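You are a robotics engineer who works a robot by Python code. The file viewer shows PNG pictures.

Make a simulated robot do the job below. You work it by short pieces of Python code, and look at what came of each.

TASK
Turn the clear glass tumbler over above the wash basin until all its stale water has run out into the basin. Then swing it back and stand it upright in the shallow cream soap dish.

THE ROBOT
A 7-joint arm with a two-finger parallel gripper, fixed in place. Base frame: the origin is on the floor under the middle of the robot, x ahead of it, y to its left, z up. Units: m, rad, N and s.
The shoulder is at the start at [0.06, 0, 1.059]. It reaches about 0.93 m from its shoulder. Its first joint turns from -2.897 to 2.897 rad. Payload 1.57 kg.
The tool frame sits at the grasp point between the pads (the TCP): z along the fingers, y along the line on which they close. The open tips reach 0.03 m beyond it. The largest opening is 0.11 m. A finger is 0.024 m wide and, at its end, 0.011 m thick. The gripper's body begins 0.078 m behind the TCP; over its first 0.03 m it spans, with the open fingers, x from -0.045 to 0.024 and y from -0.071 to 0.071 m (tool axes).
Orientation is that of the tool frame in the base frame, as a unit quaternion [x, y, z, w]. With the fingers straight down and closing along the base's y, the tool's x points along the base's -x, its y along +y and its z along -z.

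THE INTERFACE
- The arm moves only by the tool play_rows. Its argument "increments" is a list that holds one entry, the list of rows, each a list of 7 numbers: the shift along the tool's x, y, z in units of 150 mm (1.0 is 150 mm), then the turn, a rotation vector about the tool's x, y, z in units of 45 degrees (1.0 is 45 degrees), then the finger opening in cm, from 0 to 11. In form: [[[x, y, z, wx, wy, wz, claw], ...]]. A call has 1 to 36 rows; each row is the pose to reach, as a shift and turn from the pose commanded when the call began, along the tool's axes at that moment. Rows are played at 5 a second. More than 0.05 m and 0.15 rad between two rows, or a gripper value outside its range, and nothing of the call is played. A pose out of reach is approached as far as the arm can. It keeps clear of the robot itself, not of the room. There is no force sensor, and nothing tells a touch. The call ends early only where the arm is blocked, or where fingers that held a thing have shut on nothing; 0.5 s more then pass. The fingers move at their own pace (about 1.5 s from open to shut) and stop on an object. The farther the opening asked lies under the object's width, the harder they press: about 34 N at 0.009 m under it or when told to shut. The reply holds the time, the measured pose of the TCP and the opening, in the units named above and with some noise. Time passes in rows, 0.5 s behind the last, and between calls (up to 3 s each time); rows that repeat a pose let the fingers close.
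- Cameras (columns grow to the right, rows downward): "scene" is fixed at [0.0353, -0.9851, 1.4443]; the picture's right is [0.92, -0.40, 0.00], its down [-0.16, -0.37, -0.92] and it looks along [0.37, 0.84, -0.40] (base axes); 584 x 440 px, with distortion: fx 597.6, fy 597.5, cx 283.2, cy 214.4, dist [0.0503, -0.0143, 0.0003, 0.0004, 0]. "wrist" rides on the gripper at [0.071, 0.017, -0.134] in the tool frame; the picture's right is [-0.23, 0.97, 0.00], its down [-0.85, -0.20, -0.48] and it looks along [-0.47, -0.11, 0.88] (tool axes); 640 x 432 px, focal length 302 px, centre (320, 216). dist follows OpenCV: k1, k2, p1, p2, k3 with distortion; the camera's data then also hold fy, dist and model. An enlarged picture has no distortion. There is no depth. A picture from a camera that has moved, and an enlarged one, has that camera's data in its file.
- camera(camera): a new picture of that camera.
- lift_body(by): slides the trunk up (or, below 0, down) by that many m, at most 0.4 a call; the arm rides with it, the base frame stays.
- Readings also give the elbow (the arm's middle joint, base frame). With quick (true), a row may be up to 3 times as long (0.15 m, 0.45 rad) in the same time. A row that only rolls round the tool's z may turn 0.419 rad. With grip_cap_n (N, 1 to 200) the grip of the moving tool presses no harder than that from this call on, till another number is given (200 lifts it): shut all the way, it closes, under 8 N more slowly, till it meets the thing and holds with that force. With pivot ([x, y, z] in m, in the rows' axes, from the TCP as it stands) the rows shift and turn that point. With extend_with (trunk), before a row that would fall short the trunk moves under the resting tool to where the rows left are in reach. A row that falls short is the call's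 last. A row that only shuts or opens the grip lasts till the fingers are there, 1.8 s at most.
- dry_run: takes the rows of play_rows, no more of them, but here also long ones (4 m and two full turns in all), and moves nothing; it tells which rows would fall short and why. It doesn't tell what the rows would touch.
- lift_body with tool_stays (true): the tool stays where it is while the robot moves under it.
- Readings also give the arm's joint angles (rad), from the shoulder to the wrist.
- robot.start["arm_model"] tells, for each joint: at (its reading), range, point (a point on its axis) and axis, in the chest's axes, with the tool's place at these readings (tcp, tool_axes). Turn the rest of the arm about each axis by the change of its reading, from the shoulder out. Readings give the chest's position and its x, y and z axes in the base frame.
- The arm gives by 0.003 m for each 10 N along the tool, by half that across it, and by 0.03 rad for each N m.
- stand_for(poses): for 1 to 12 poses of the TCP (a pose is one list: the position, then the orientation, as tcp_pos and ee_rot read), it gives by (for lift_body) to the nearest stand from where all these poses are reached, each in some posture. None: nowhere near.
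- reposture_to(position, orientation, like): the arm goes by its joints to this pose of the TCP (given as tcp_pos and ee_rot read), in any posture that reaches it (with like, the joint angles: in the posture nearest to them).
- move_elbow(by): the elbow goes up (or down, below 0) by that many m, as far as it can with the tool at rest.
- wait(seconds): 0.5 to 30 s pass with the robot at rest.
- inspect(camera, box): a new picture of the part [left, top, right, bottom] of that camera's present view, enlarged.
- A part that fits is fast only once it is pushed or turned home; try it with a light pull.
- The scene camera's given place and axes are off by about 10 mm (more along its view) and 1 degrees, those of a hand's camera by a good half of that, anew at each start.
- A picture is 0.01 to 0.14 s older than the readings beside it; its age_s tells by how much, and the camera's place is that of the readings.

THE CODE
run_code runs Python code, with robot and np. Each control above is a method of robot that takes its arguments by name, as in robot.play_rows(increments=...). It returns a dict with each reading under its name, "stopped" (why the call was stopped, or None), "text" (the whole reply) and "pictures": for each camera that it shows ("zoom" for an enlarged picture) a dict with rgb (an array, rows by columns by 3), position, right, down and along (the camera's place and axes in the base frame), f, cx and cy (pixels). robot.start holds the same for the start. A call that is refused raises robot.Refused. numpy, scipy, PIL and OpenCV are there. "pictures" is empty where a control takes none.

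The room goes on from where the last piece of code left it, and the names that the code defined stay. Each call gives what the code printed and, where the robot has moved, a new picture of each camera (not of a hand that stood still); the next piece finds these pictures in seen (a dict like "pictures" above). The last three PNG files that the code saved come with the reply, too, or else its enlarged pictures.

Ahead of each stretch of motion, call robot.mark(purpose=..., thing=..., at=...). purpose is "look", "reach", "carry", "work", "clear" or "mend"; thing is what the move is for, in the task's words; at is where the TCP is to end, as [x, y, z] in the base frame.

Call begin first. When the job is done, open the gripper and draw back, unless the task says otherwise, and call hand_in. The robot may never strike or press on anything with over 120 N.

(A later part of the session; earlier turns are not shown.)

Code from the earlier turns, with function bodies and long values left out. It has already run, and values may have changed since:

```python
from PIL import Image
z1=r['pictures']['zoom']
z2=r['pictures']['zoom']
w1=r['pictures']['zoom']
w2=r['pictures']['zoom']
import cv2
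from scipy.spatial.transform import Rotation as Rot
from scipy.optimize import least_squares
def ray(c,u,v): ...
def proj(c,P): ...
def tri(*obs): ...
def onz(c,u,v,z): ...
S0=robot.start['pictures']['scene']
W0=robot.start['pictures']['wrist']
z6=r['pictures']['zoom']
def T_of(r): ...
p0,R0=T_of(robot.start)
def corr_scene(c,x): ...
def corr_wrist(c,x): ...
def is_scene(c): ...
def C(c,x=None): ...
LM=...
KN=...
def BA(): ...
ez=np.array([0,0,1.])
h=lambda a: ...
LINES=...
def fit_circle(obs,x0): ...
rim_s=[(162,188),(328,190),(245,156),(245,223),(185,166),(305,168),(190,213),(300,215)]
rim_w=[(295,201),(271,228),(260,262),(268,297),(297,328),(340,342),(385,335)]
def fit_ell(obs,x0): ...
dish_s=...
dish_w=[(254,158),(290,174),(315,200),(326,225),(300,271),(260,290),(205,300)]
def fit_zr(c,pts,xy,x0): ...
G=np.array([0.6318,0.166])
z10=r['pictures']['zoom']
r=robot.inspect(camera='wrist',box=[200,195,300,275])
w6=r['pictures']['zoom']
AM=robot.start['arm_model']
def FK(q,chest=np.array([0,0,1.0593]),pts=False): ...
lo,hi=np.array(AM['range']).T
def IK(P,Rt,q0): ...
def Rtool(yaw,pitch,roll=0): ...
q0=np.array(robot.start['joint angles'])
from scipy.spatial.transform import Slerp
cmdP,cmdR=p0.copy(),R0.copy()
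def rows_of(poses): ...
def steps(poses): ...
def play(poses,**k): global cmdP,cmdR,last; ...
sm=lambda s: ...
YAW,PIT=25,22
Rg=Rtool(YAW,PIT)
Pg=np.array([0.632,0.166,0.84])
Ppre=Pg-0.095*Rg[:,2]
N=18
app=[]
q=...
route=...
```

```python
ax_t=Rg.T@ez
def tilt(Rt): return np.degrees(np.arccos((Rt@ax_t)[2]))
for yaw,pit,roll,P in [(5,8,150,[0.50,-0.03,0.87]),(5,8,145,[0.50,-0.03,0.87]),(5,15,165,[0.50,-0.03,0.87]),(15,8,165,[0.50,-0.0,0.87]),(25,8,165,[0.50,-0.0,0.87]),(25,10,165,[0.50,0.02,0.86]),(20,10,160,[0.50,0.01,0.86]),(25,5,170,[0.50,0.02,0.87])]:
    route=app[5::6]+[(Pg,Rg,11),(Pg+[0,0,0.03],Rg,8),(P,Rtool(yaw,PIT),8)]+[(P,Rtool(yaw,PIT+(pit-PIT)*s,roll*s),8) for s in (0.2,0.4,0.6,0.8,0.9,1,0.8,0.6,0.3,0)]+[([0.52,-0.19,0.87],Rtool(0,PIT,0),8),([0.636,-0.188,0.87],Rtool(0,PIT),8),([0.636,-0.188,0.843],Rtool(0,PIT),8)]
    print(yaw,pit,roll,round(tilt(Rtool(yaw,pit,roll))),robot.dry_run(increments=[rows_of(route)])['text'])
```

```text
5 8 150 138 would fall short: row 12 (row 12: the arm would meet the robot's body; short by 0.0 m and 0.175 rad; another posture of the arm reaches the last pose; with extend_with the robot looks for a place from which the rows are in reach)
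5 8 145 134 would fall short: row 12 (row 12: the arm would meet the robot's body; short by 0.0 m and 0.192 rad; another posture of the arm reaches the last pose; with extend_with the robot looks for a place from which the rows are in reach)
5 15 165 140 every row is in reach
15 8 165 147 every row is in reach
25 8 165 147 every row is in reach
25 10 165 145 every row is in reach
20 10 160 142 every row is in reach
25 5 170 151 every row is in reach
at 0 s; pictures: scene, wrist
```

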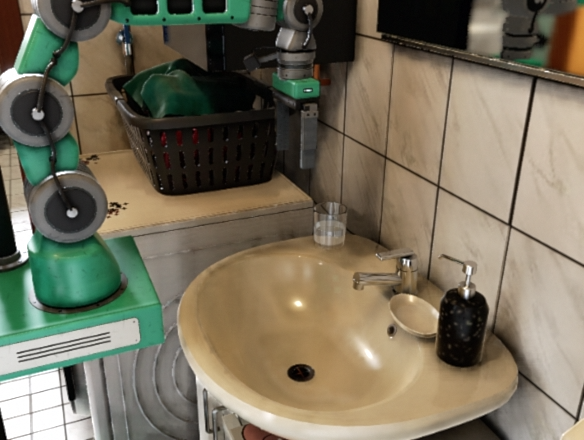

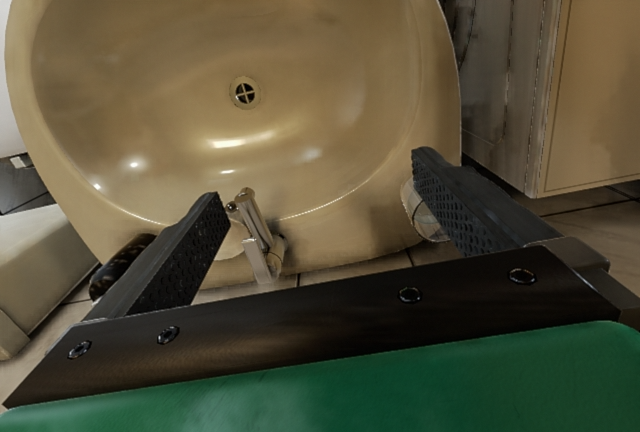

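```python
robot.mark(purpose='reach',thing='clear glass tumbler',at=[float(v) for v in Pg])
r1=play(app)
```

```text
clock: 4.2
tcp_pos: [0.5545, 0.129, 0.8769]
ee_rot: [-0.179, 0.811, 0.12, 0.544]
grip_width: 0.11
joint angles: [0.017, -0.257, 1.15, 1.819, -0.531, -0.642, -0.522]
elbow: [0.166, -0.0, 1.2793]
joints allow a turn about the tool's z of: [3.665, -2.618]
trunk travel left (down, up): [-0.466, 0.124]
chest position: [-0.0001, 0.0006, 1.0593]
chest axes: [[1.0, 0.0, 0.0], [0.0, 1.0, 0.0], [0.0, 0.0, 1.0]]
err [0.0023 0.0002 0.0013] [-0.0023  0.0046 -0.0019]
at 4 s; pictures: scene, wrist
```

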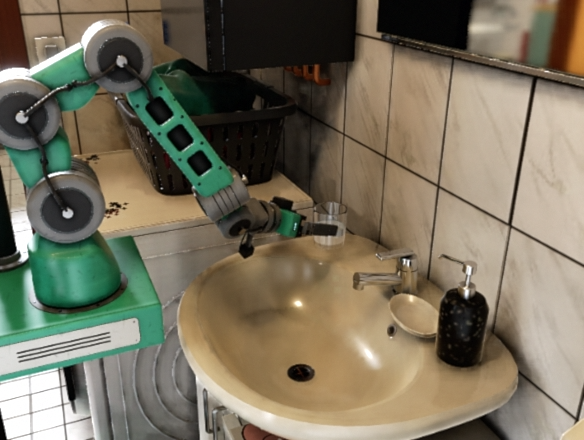

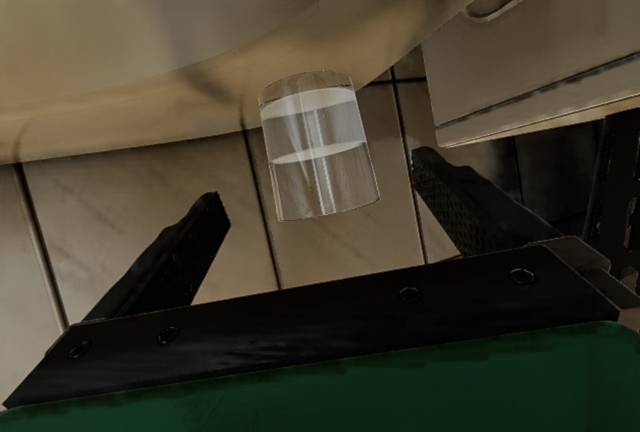

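```python
p1,R1=T_of(r1)
W1=seen['wrist']
w7=robot.inspect(camera='wrist',box=[195,55,465,240])['pictures']['zoom']
z11=robot.inspect(camera='scene',box=[265,185,365,260])['pictures']['zoom']
def circ(c,r,n=72,ry=None,ang=0,Rm=None):
    t=np.linspace(0,2*np.pi,n);ry=r if ry is None else ry
    Rm=Rot.from_euler('z',ang).as_matrix() if Rm is None else Rm
    return np.array(c)+np.stack([r*np.cos(t),ry*np.sin(t),0*t],1)@Rm.T
def show(c,name,curves=(),gain=1.0,k=2):
    im=np.clip(255*(c['rgb']/255.)**(1/gain),0,255).astype('uint8')
    im=cv2.resize(im,None,fx=k,fy=k,interpolation=cv2.INTER_CUBIC)
    for cu in curves:
        for u,v in proj(C(c),cu):
            if abs(u)<5e3 and abs(v)<5e3: cv2.circle(im,(int(round(u*k+.5*(k-1))),int(round(v*k+.5*(k-1)))),1,(255,0,0),-1)
    Image.fromarray(im).save(name)
tips=np.array([p1+R1@[sx*.012,sy*.056,.03] for sx in(1,-1) for sy in (1,-1)])
cv=[circ([*G,0.8805],0.0403),circ([*G,0.7886],0.0358),tips]
show(w7,'a.png',cv,1.4);show(z11,'b.png',cv,1.4)
```

```text
at 4 s; pictures: a.png, b.png
```

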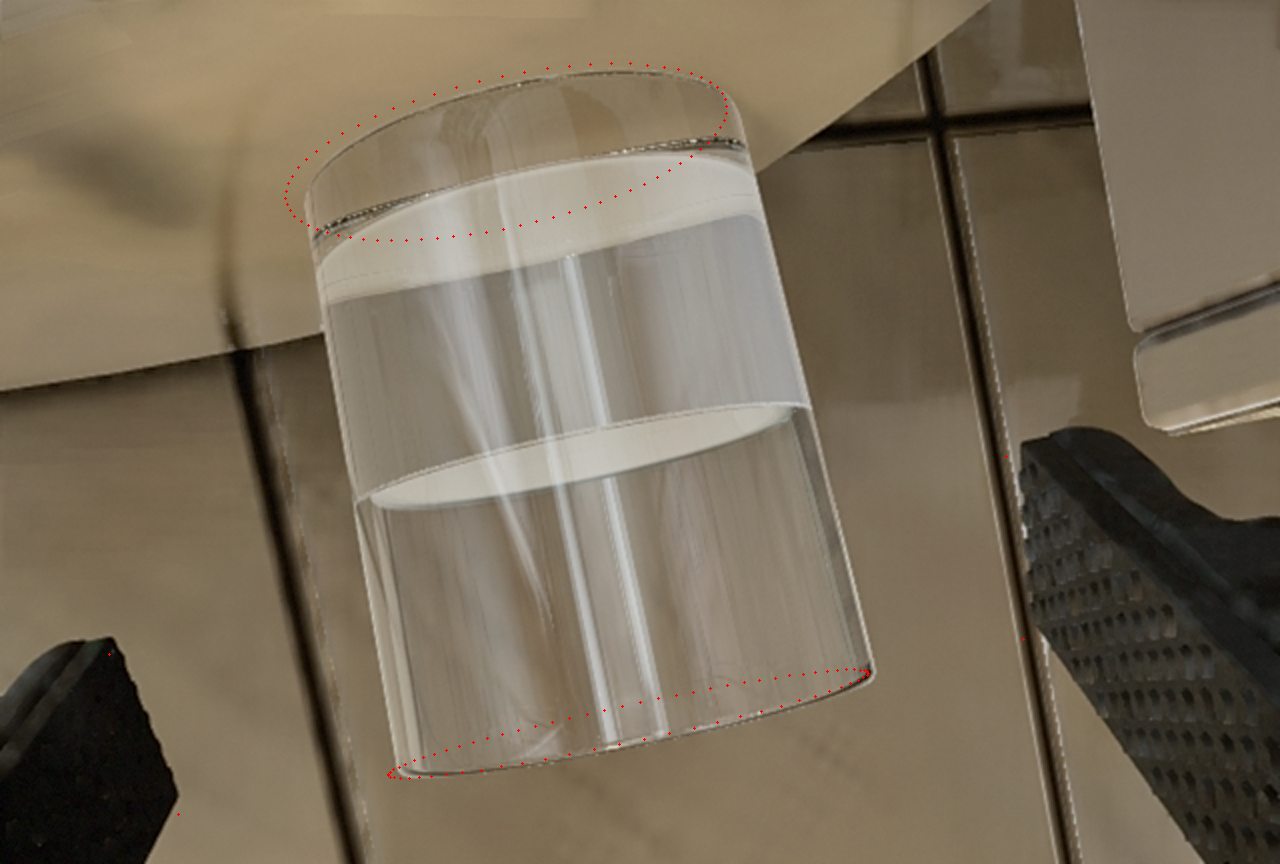

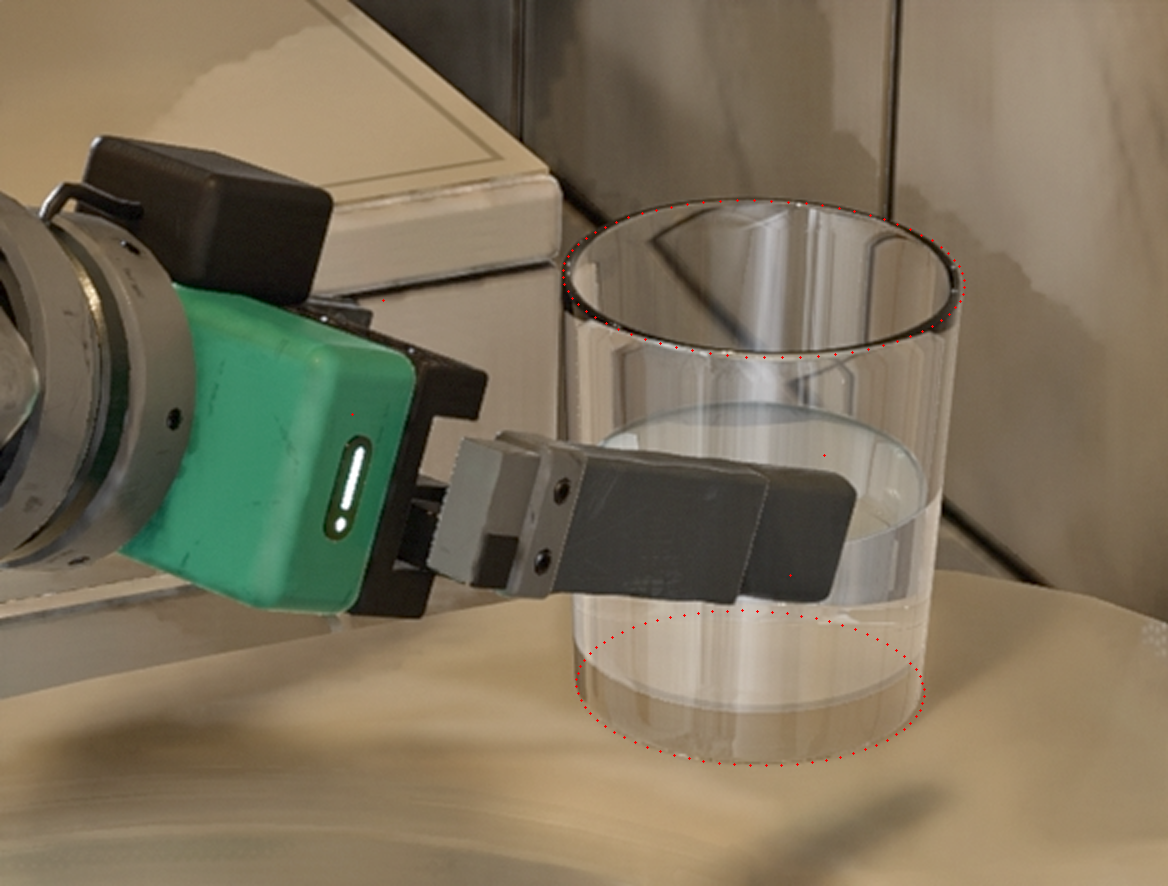

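```python
LINES+= [(w7,h((238,352)),h((352,862)),ez),(w7,h((928,55)),h((1075,862)),ez)]
LM['wm_c'].append((w7,*h((1172,436))))
KN+=[(w7,*h((112,637)),(p1,R1),(0.012,-0.055,0.03)),(w7,*h((178,797)),(p1,R1),(-0.012,-0.055,0.03)),(w7,*h((1021,443)),(p1,R1),(0.012,0.055,0.03))]
X=BA()
# silhouette fit of the tumbler: axis xy, z0,z1,r0,r1, tilt
def curve_dist(c,cu,pts):
    uv=proj(C(c),cu);out=[]
    for p in pts:
        p=np.array(p);a=uv[:-1];b=uv[1:];t=np.clip(((p-a)*(b-a)).sum(1)/((b-a)**2).sum(1),0,1)
        out.append(np.linalg.norm(a+t[:,None]*(b-a)-p,axis=1).min())
    return np.array(out)/c['f']*np.linalg.norm(cu.mean(0)-c['position'])
H=lambda L:[h(a) for a in L]
def f(q):
    top=circ(q[0:3],q[3],200);bot=circ(q[4:7],q[7],200)
    return np.concatenate([curve_dist(z1,top,rim_s),curve_dist(w1,top,rim_w),curve_dist(w7,top,H([(396,772),(876,672),(620,748),(480,773),(780,710)])),
      curve_dist(z11,bot,H([(577,685),(923,692),(760,765),(660,750),(860,752)])),curve_dist(w7,bot,H([(307,205),(740,118),(520,84),(640,70),(400,121),(335,165),(705,80)]))])*1000
s=least_squares(f,[*G,0.8805,0.040,*G,0.7886,0.0358],x_scale=0.001);print(s.x,np.round(s.fun,1))
print('dish',fit_ell([(z6,dish_s),(w2,dish_w)],[0.63,-0.19,0.82,0.045,0.07,0]))
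```

```text
x [ 0.0036 -0.0003 -0.013   0.0005  0.0019  0.022   0.0021  0.0034  0.0036
  0.0102  0.0018 -0.0077  0.0011] cost 11.484275195952486
[ 0.3 -0.  -1.1  0.   0.1  1.5  0.4  0.7  0.7  1.1  0.2 -0.9  1.1  0.1
 -0.   0.  -0.1  0.  -0.   0.  -0.  -0.1  0.  -0.   0.1 -0.7  0.3 -0.
  0.6  0.2 -0.4  0.2 -0.6 -0.4 -0.1  0.2 -1.2  0.8 -0.2  0.3 -1.2  0.6
 -0.7  0.3  0.1  0.5  0.  -0.3  0.1 -0.3  1.1  0.   1.4 -1.2  1.1 -1.
  0.4  0.4  0.3 -0.7  0.8]
drain [ 0.4428 -0.0929  0.6533]
overflow [ 0.6091 -0.1536  0.7508]
lever [ 0.6071 -0.0917  0.8847]
wm_in [0.6374 0.3079 0.853 ]
wm_c [0.6467 0.3006 0.8505]
[0.6297 0.1654 0.8814 0.0401 0.6307 0.1671 0.7904 0.0354] [0.4 0.2 0.6 0.2 0.2 0.3 0.1 0.4 1.  0.5 1.  0.  0.3 0.1 0.4 0.1 0.7 0.
 0.1 0.2 0.6 0.1 1.3 1.1 1.5 0.4 0.1 0.5 0.2 0.6 1.5 0.3]
dish (array([ 0.6355, -0.1875,  0.8037,  0.0436,  0.0709, -0.1119]), np.float64(0.0011150792084774098))
at 4 s; pictures: none, as the robot has not moved
```

```python
Pg=np.array([0.629,0.166,0.841])
robot.mark(purpose='reach',thing='clear glass tumbler',at=[0.630,0.166,0.842])
a=cmdP.copy();N=7
ps=[(a+(Pg-a)*sm(i/N),Rg,11) for i in range(1,N+1)]+[(Pg,Rg,0)]
r2=play(ps,grip_cap_n=28)
p2,R2=T_of(r2)
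w8=robot.inspect(camera='wrist',box=[120,0,500,280])['pictures']['zoom']
z12=robot.inspect(camera='scene',box=[275,185,375,260])['pictures']['zoom']
cv=[circ([0.630,0.166,0.8814],0.0401),circ([0.630,0.166,0.7904],0.0354)]
show(w8,'a.png',cv,1.4);show(z12,'b.png',cv,1.4)
```

```text
clock: 7.5
tcp_pos: [0.63, 0.1645, 0.8417]
ee_rot: [-0.179, 0.811, 0.12, 0.544]
grip_width: 0.0751
joint angles: [-0.112, 0.072, 1.117, 1.473, -0.38, -0.648, -0.363]
elbow: [0.2317, 0.0177, 1.2422]
joints allow a turn about the tool's z of: [3.316, -2.618]
trunk travel left (down, up): [-0.466, 0.124]
chest position: [-0.0001, 0.0007, 1.0593]
chest axes: [[1.0, 0.0001, 0.0], [-0.0001, 1.0, -0.0001], [0.0, 0.0001, 1.0]]
err [ 0.001  -0.0015  0.0007] [-0.0023  0.0046 -0.0019]
at 8 s; pictures: scene, wrist, a.png, b.png
```

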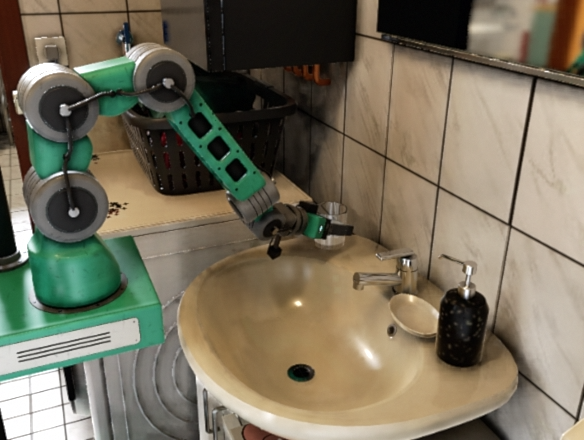

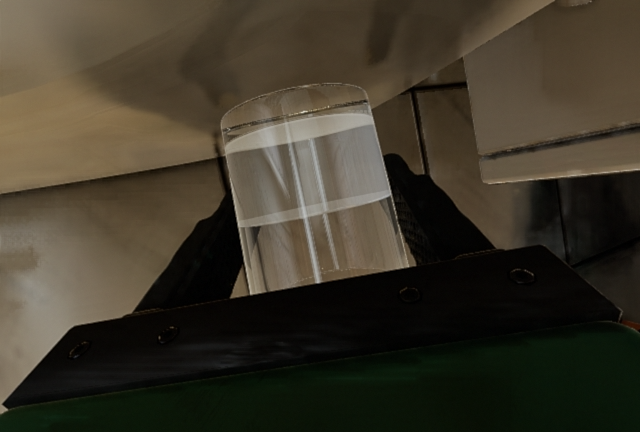

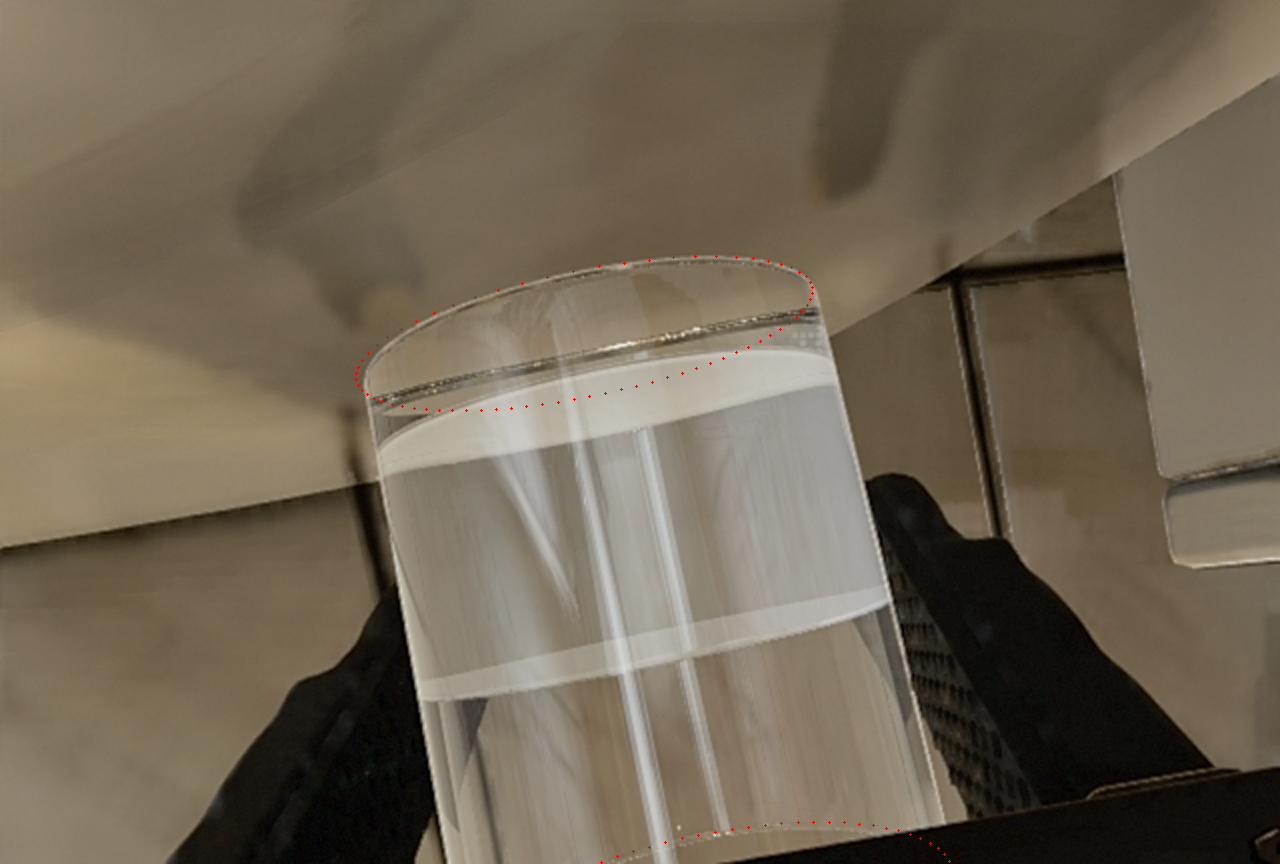

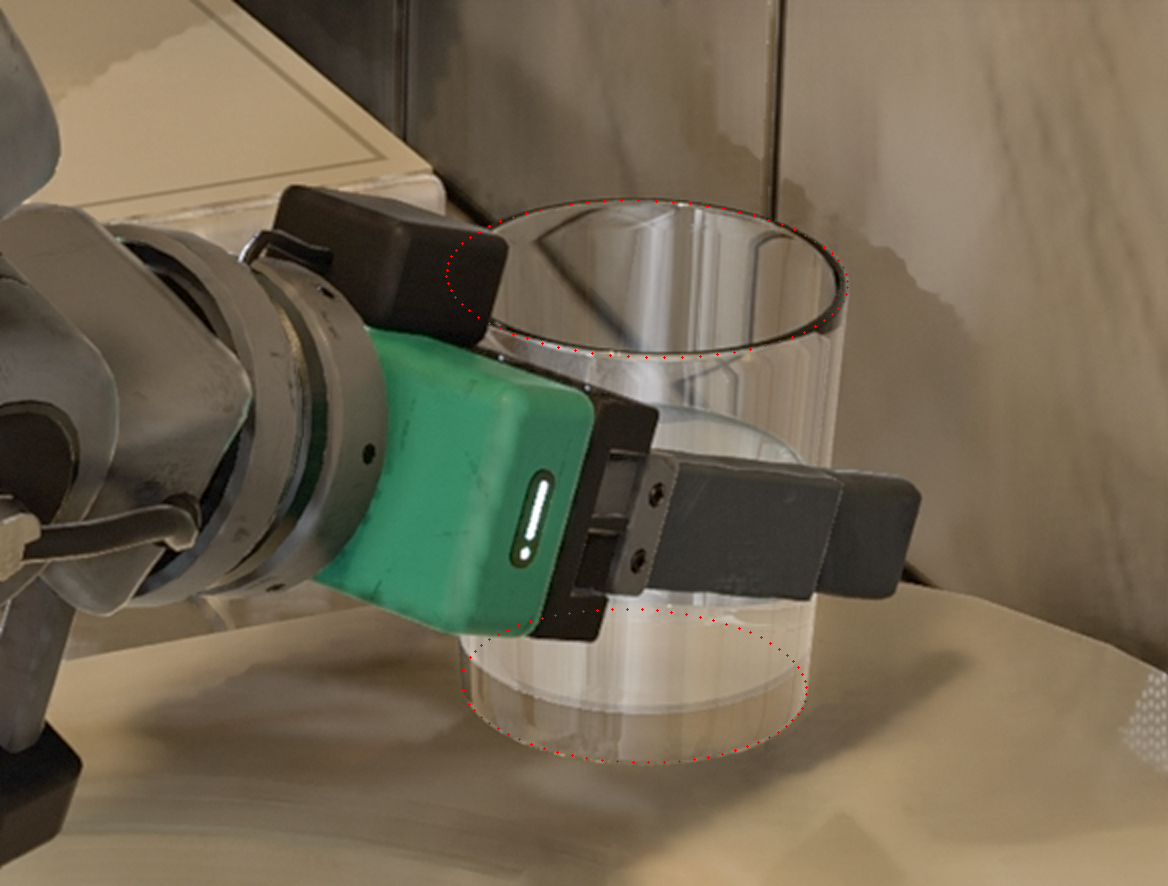

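```python
ax_t=R2.T@ez
bot_t=R2.T@(np.array([0.630,0.166,0.7904])-p2); top_t=R2.T@(np.array([0.630,0.166,0.8814])-p2)
def glass(P,Rt,n=72):
    Rm=Rt@R2.T
    return [circ(P+Rt@top_t,0.0401,n,Rm=Rm),circ(P+Rt@bot_t,0.0354,n,Rm=Rm)]
def box(x,y,z):
    return np.array([[a,b,c] for a in np.linspace(*x,4) for b in np.linspace(*y,5) for c in np.linspace(*z,8)])
def hand(P,Rt,g=0.076):
    B=[box((-.012,.012),(s*g/2,s*(g/2+.011)),(0.005,.03)) for s in (1,-1)]+[box((-.012,.012),(s*g/2,s*(g/2+.016)),(-.078,.005)) for s in (1,-1)]
    w=max(0.062,g/2+0.016)
    B+=[box((-.024,.024),(-w,w),(-.125,-.078)),box((-.05,-.02),(-.025,.025),(-.125,-.09)),box((.055,.10),(-.01,.045),(-.175,-.125))]
    return P+np.concatenate(B)@Rt.T
OBS={'spout':([0.562,-0.092,0.85],[0.66,-0.092,0.825],0.015),'lever':([0.61,-0.092,0.884],[0.68,-0.092,0.884],0.013),'tap':([0.677,-0.092,0.78],[0.677,-0.092,0.87],0.025),
     'disp':([0.643,-0.305,0.78],[0.643,-0.305,0.90],0.039),'nozzle':([0.643,-0.305,0.96],[0.622,-0.253,0.96],0.008)}
def clear(P,Rt,g=0.076,with_glass=True):
    P=np.array(P);pts=hand(P,Rt,g)
    if with_glass:
        t,b=glass(P,Rt,36);pts=np.concatenate([pts]+[b+(t-b)*s for s in np.linspace(0,1,6)])
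    out={}
    for n,(a,b,r) in OBS.items():
        a=np.array(a);b=np.array(b);t=np.clip((pts-a)@(b-a)/((b-a)@(b-a)),0,1)
        out[n]=np.linalg.norm(a+t[:,None]*(b-a)-pts,axis=1).min()-r
    return out
def minclear(ps,**k):
    cs=[clear(p[0],p[1],**k) for p in ps];return {n:round(float(min(c[n] for c in cs)),3) for n in OBS}
def bez(pts,s):
    pts=[np.array(p,float) for p in pts]
    while len(pts)>1: pts=[a+(b-a)*s for a,b in zip(pts,pts[1:])]
    return pts[0]
YP=18;Pp=np.array([0.495,0.005,0.85]);Pe=np.array([0.495,-0.015,0.855])
N=14
carry=[(bez([Pg,Pg+[0,0,0.06],[0.52,0.10,0.885],Pp],sm(i/N)),Rtool(YAW+(YP-YAW)*sm(max(0,i-3)/(N-3)),PIT),0) for i in range(1,N+1)]
rolls=[4,11,19,27,34,40]+list(np.arange(44.5,104,4.5))+[109,116,123.5,131,138.5,146,153,159,163,165]
def pourpose(r):
    s=r/165
    return (bez([Pp,[0.495,0.003,0.825],Pe],s),Rtool(YP,PIT+(8-PIT)*sm(s),r),0)
pour=[pourpose(r) for r in rolls]
print(len(pour),steps(carry+pour),minclear(carry+pour))
for P,Rt,g in carry: print(P,end=' ')
for r,(P,Rt,g) in list(zip(rolls,pour))[1::3]:
    t=glass(P,Rt)[0];print(r,round(tilt(Rt)),t[t[:,2].argmin()])
print(robot.dry_run(increments=[rows_of(carry[1::3]+pour)])['text'])
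```

```text
30 (np.float64(0.028728561372949293), 0.13988521883653188) {'spout': 0.03, 'lever': 0.071, 'tap': 0.118, 'disp': 0.231, 'nozzle': 0.226}
[0.6289 0.166  0.8436] [0.628  0.1654 0.8503] [0.6248 0.1633 0.8592] [0.6177 0.1585 0.8682] [0.606  0.1501 0.8755] [0.5901 0.1376 0.88  ] [0.5714 0.1211 0.8811] [0.5518 0.1014 0.879 ] [0.5335 0.0798 0.8744] [0.5183 0.0578 0.8681] [0.5071 0.0374 0.8615] [0.4999 0.0205 0.8556] [0.4961 0.0091 0.8515] [0.495 0.005 0.85 ] 11 10 [ 0.5058 -0.0392  0.8791]
34 32 [ 0.5044 -0.0495  0.8555]
49.0 46 [ 0.4999 -0.0529  0.8399]
62.5 59 [ 0.4991 -0.0528  0.8265]
76.0 71 [ 0.4948 -0.0503  0.8145]
89.5 84 [ 0.4942 -0.0453  0.8043]
103.0 97 [ 0.4904 -0.0381  0.7967]
123.5 116 [ 0.4921 -0.0255  0.7909]
146 135 [ 0.4965 -0.0124  0.7929]
163 145 [ 0.5036 -0.0084  0.7989]
every row is in reach
at 8 s; pictures: scene, wrist
```

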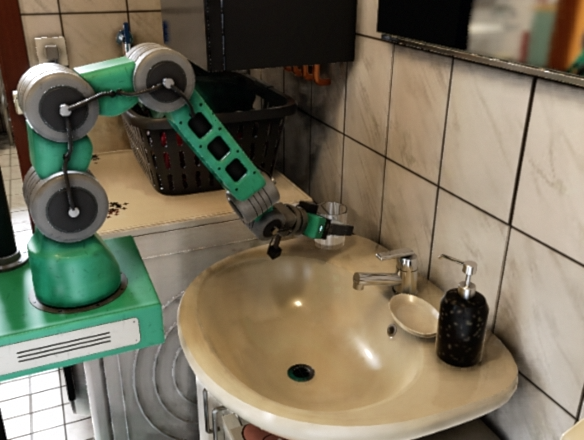

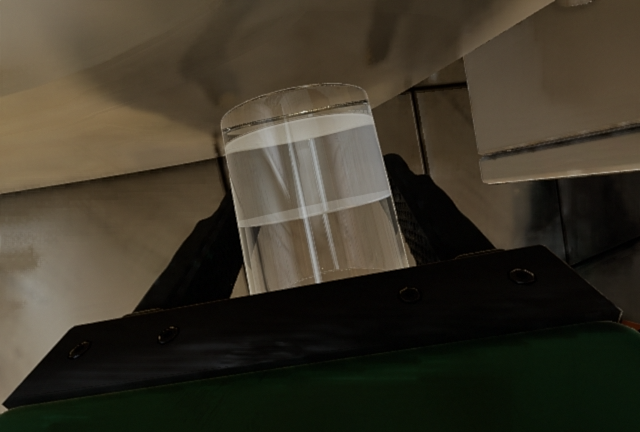

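```python
robot.mark(purpose='carry',thing='clear glass tumbler',at=[float(v) for v in Pp])
r3=play(carry)
p3,R3=T_of(r3);W3=seen['wrist']
w9=robot.inspect(camera='wrist',box=[120,0,500,280])['pictures']['zoom']
z13=robot.inspect(camera='scene',box=[255,215,375,305])['pictures']['zoom']
show(w9,'a.png',glass(p3,R3),1.4);show(z13,'b.png',glass(p3,R3),1.4)
print(robot.dry_run(increments=[rows_of(pour)])['text'])
```

```text
clock: 10.8
tcp_pos: [0.496, 0.0054, 0.8489]
ee_rot: [-0.131, 0.818, 0.087, 0.553]
grip_width: 0.0751
joint angles: [0.562, -0.353, 1.372, 1.862, -0.946, -0.494, -1.009]
elbow: [0.1425, -0.0543, 1.2549]
joints allow a turn about the tool's z of: [4.363, -2.094]
trunk travel left (down, up): [-0.466, 0.124]
chest position: [0.0001, 0.0006, 1.0593]
chest axes: [[1.0, 0.0, -0.0002], [0.0, 1.0, 0.0], [0.0002, 0.0, 1.0]]
err [ 0.001   0.0004 -0.0011] [-0.0019 -0.0024  0.0017]
every row is in reach
at 11 s; pictures: scene, wrist, a.png, b.png
```

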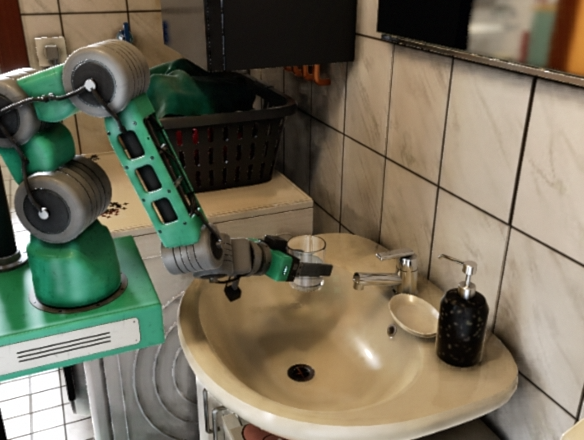

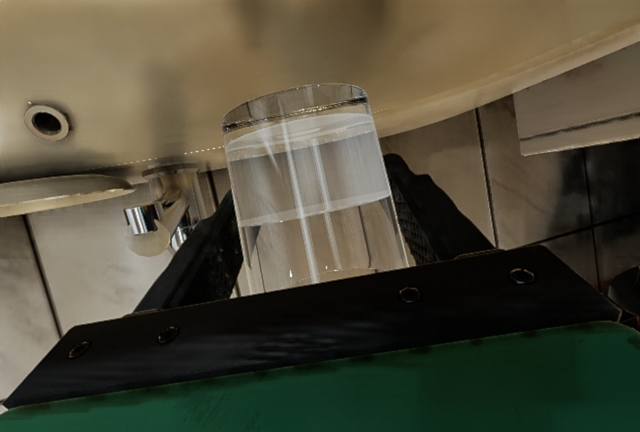

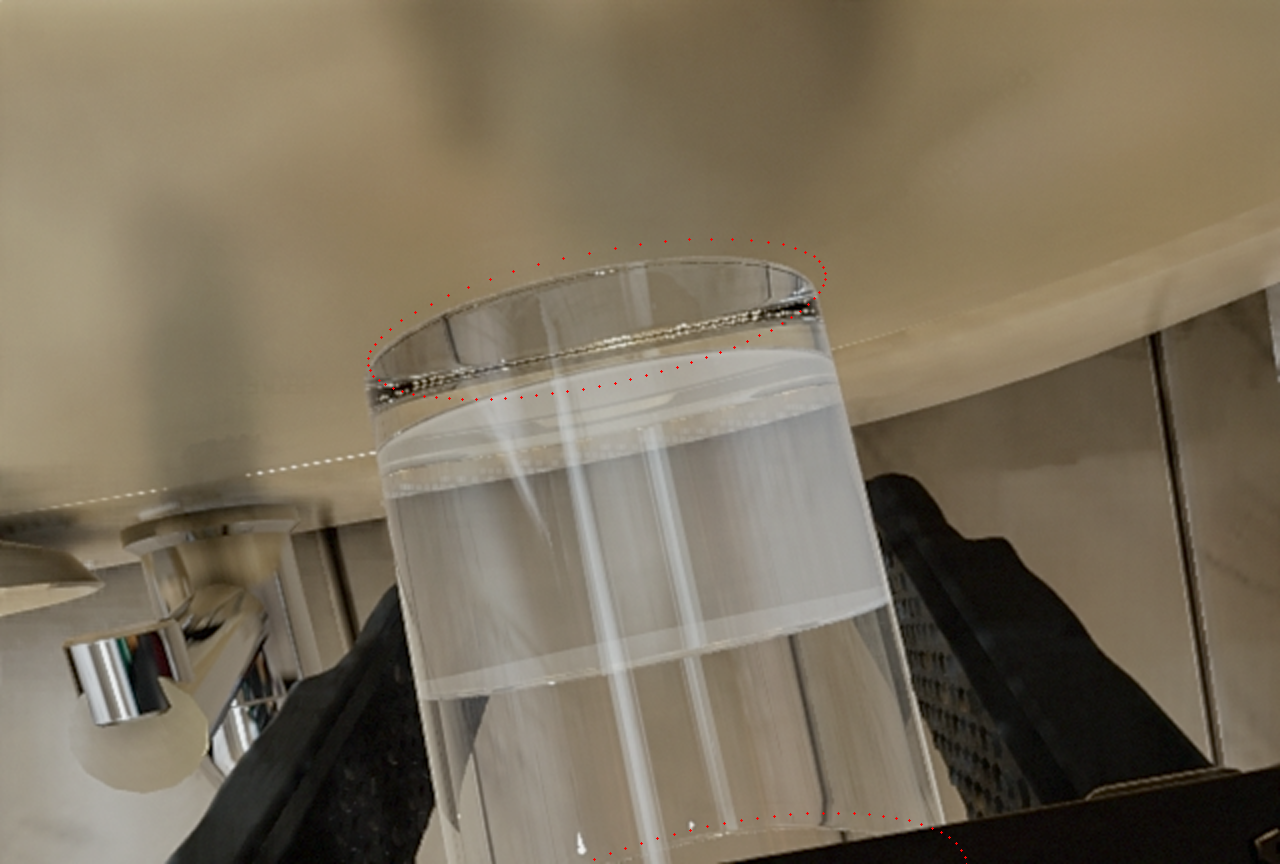

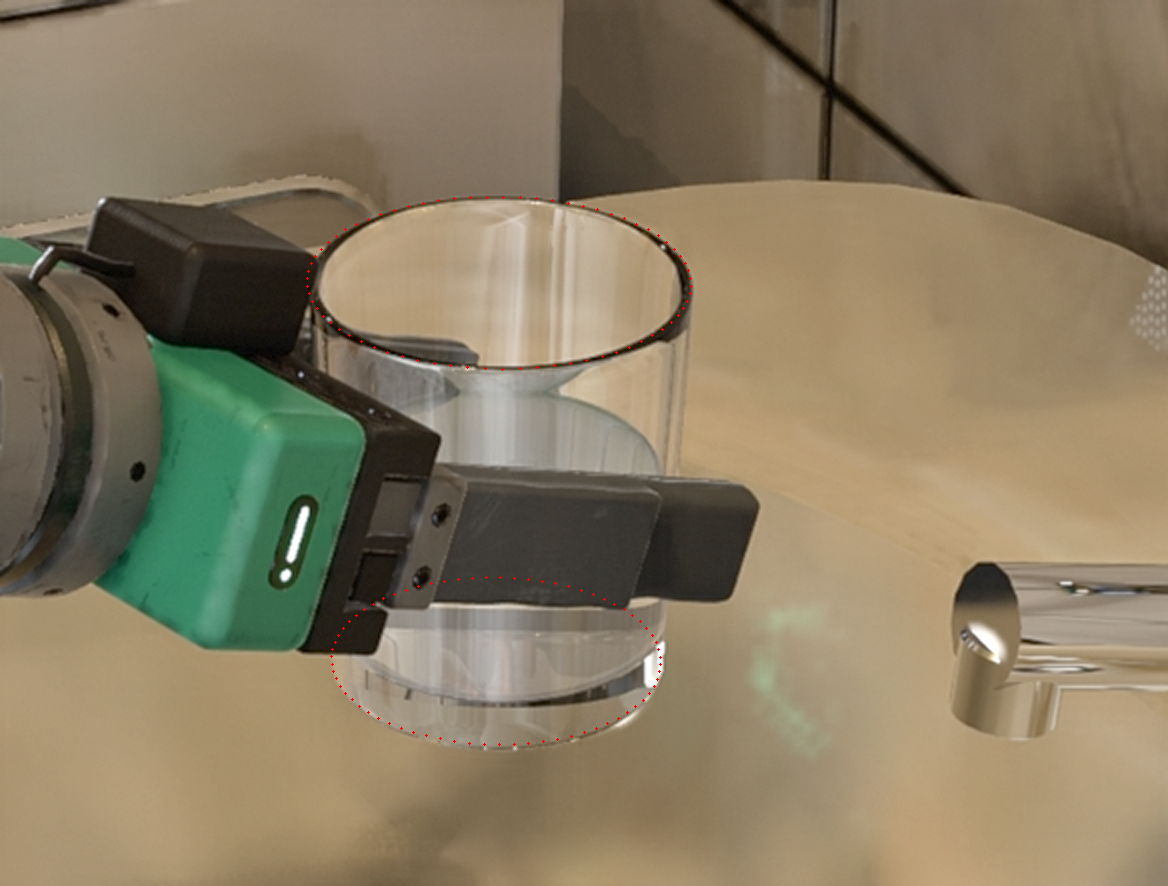

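```python
w10=robot.inspect(camera='wrist',box=[0,90,220,240])['pictures']['zoom']
D=np.array([0.6355,-0.1875,0.8037])
show(w10,'c.png',[circ(D,0.0436,72,0.0709,-0.11),np.array([[0.6091,-0.1536,0.7508]])],1.4)
robot.mark(purpose='work',thing='stale water out of the tumbler into the wash basin',at=[float(v) for v in Pe])
r4=play(pour+[pour[-1]]*5)
p4,R4=T_of(r4);W4=seen['wrist']
w11=robot.inspect(camera='wrist',box=[120,20,500,300])['pictures']['zoom']
z14=robot.inspect(camera='scene',box=[215,220,435,390])['pictures']['zoom']
show(w11,'a.png',[],1.4);show(z14,'b.png',[],1.2)
print(tilt(R4))
```

```text
clock: 17.9
tcp_pos: [0.4962, -0.0151, 0.8549]
ee_rot: [0.723, 0.215, 0.656, -0.018]
grip_width: 0.075
joint angles: [0.757, 0.332, 1.086, 1.845, -1.478, -0.506, 1.25]
elbow: [0.2121, -0.1423, 1.1896]
joints allow a turn about the tool's z of: [1.571, -4.538]
trunk travel left (down, up): [-0.466, 0.124]
chest position: [-0.0004, 0.0009, 1.0554]
chest axes: [[1.0, 0.0, -0.0001], [0.0, 1.0, 0.0], [0.0001, 0.0, 1.0]]
err [ 0.0012 -0.0001 -0.0001] [ 0.0004 -0.0007  0.0023]
146.37732407407213
at 18 s; pictures: scene, wrist, c.png, a.png, b.png
```

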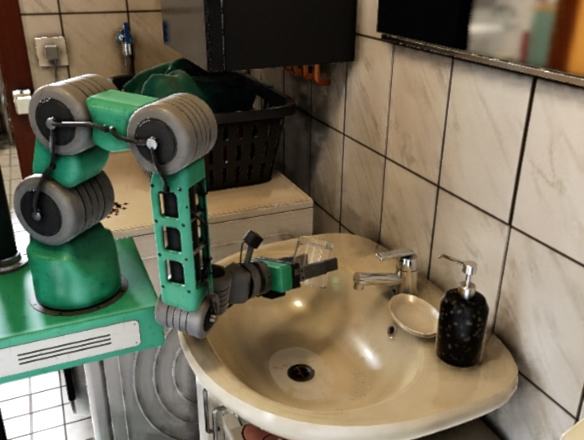

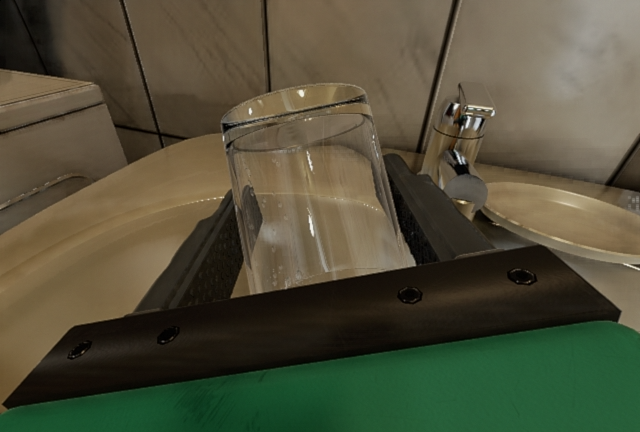

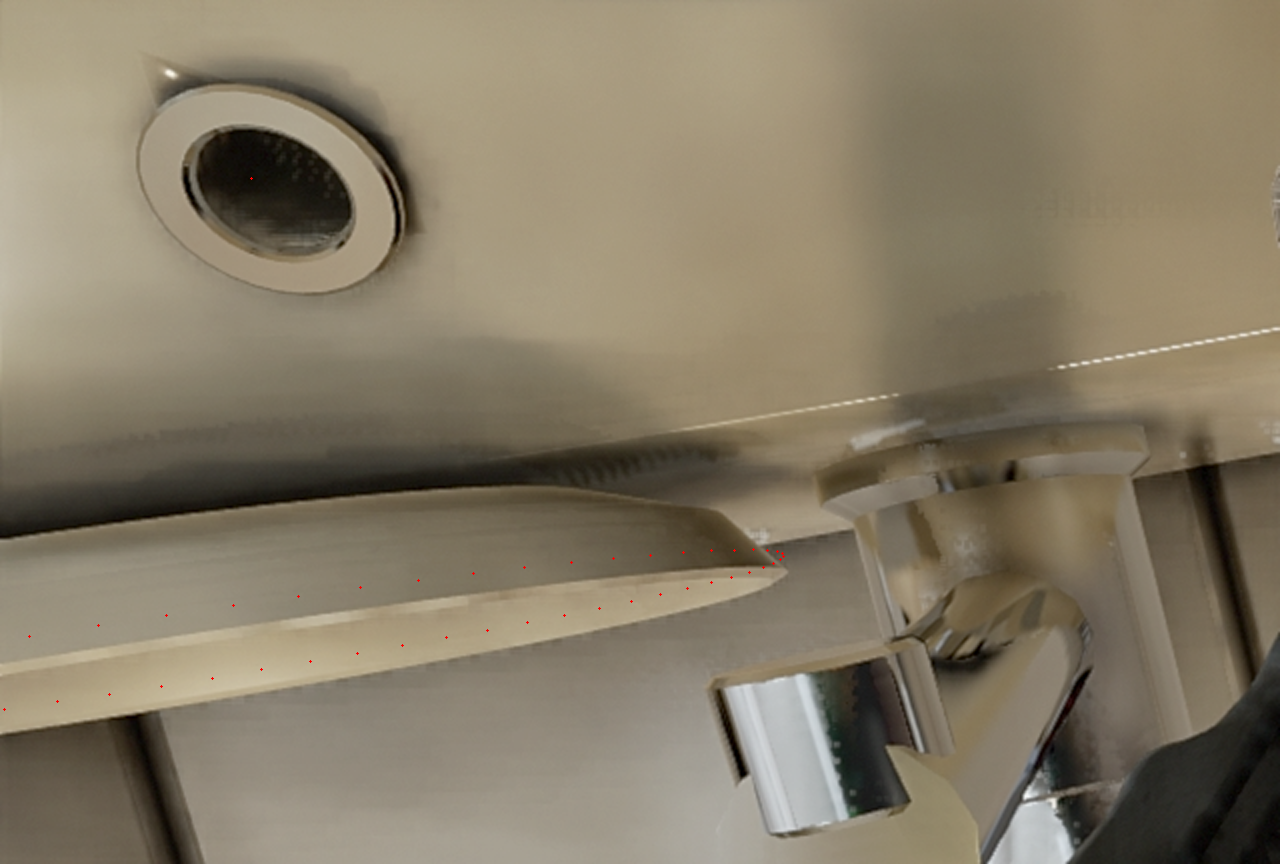

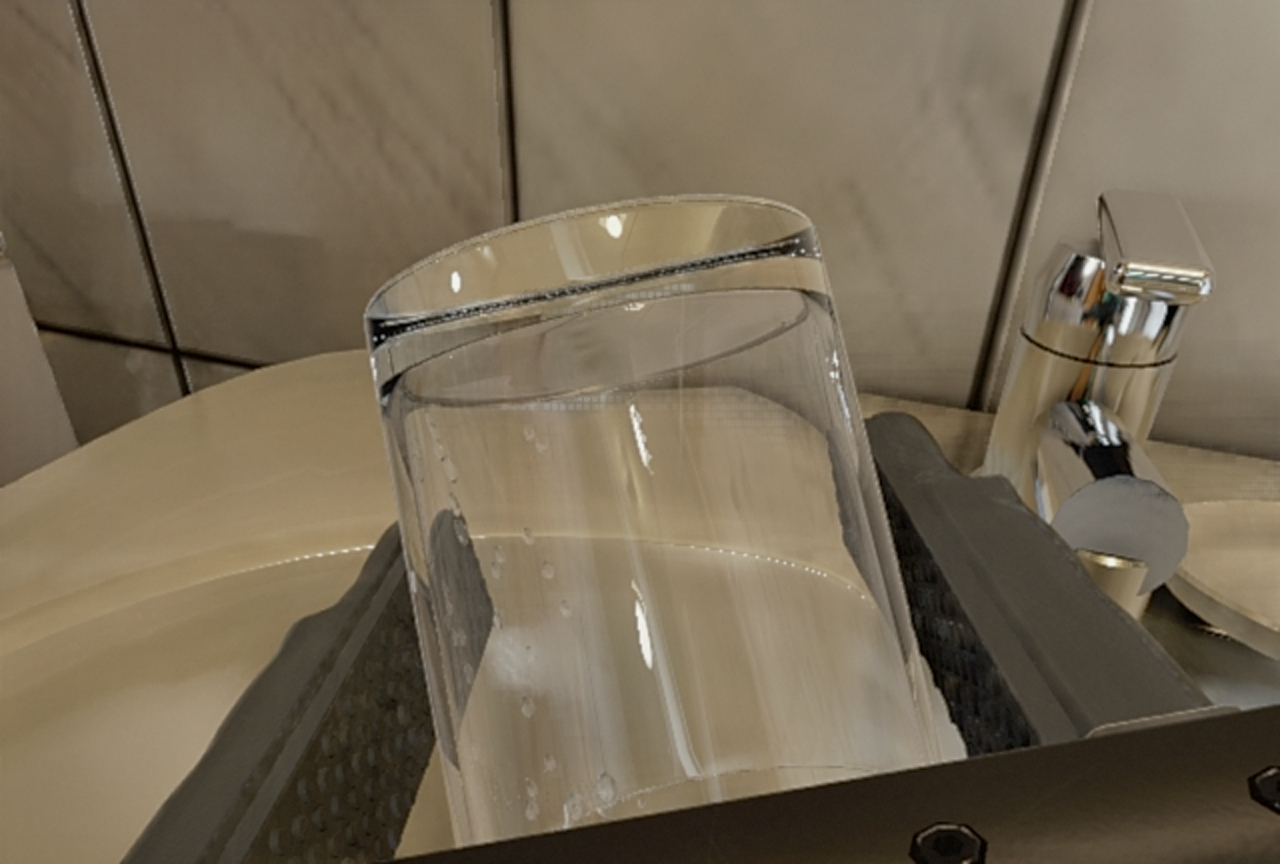

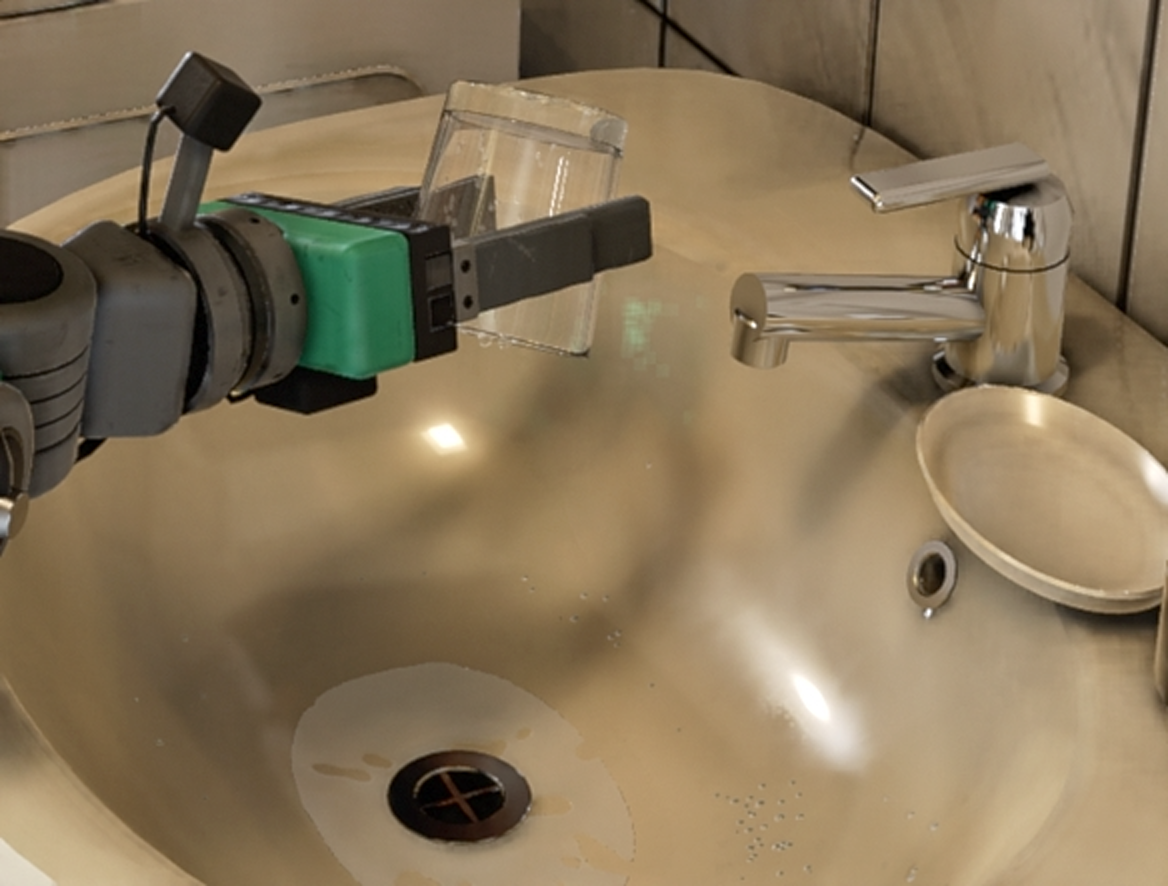

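```python
w12=robot.inspect(camera='wrist',box=[450,150,640,280])['pictures']['zoom']
show(w12,'a.png',[circ(D,0.0436,72,0.0709,-0.11)],1.4)
z15=robot.inspect(camera='scene',box=[270,225,360,295])['pictures']['zoom']
show(z15,'b.png',glass(p4,R4),1.2)
for i in range(5):
    c=robot.camera(camera='wrist'); print(c['pictures']['wrist']['position'],c['pictures']['wrist']['along'],c.get('tcp_pos'),c.get('clock'))
```

```text
[ 0.3773 -0.0515  0.9438] [ 0.7678  0.2378 -0.595 ] None None
[ 0.3773 -0.0515  0.9438] [ 0.7678  0.2378 -0.595 ] None None
[ 0.3773 -0.0515  0.9438] [ 0.7678  0.2378 -0.595 ] None None
[ 0.3773 -0.0515  0.9438] [ 0.7678  0.2378 -0.595 ] None None
[ 0.3773 -0.0515  0.9438] [ 0.7678  0.2378 -0.595 ] None None
at 18 s; pictures: a.png, b.png
```

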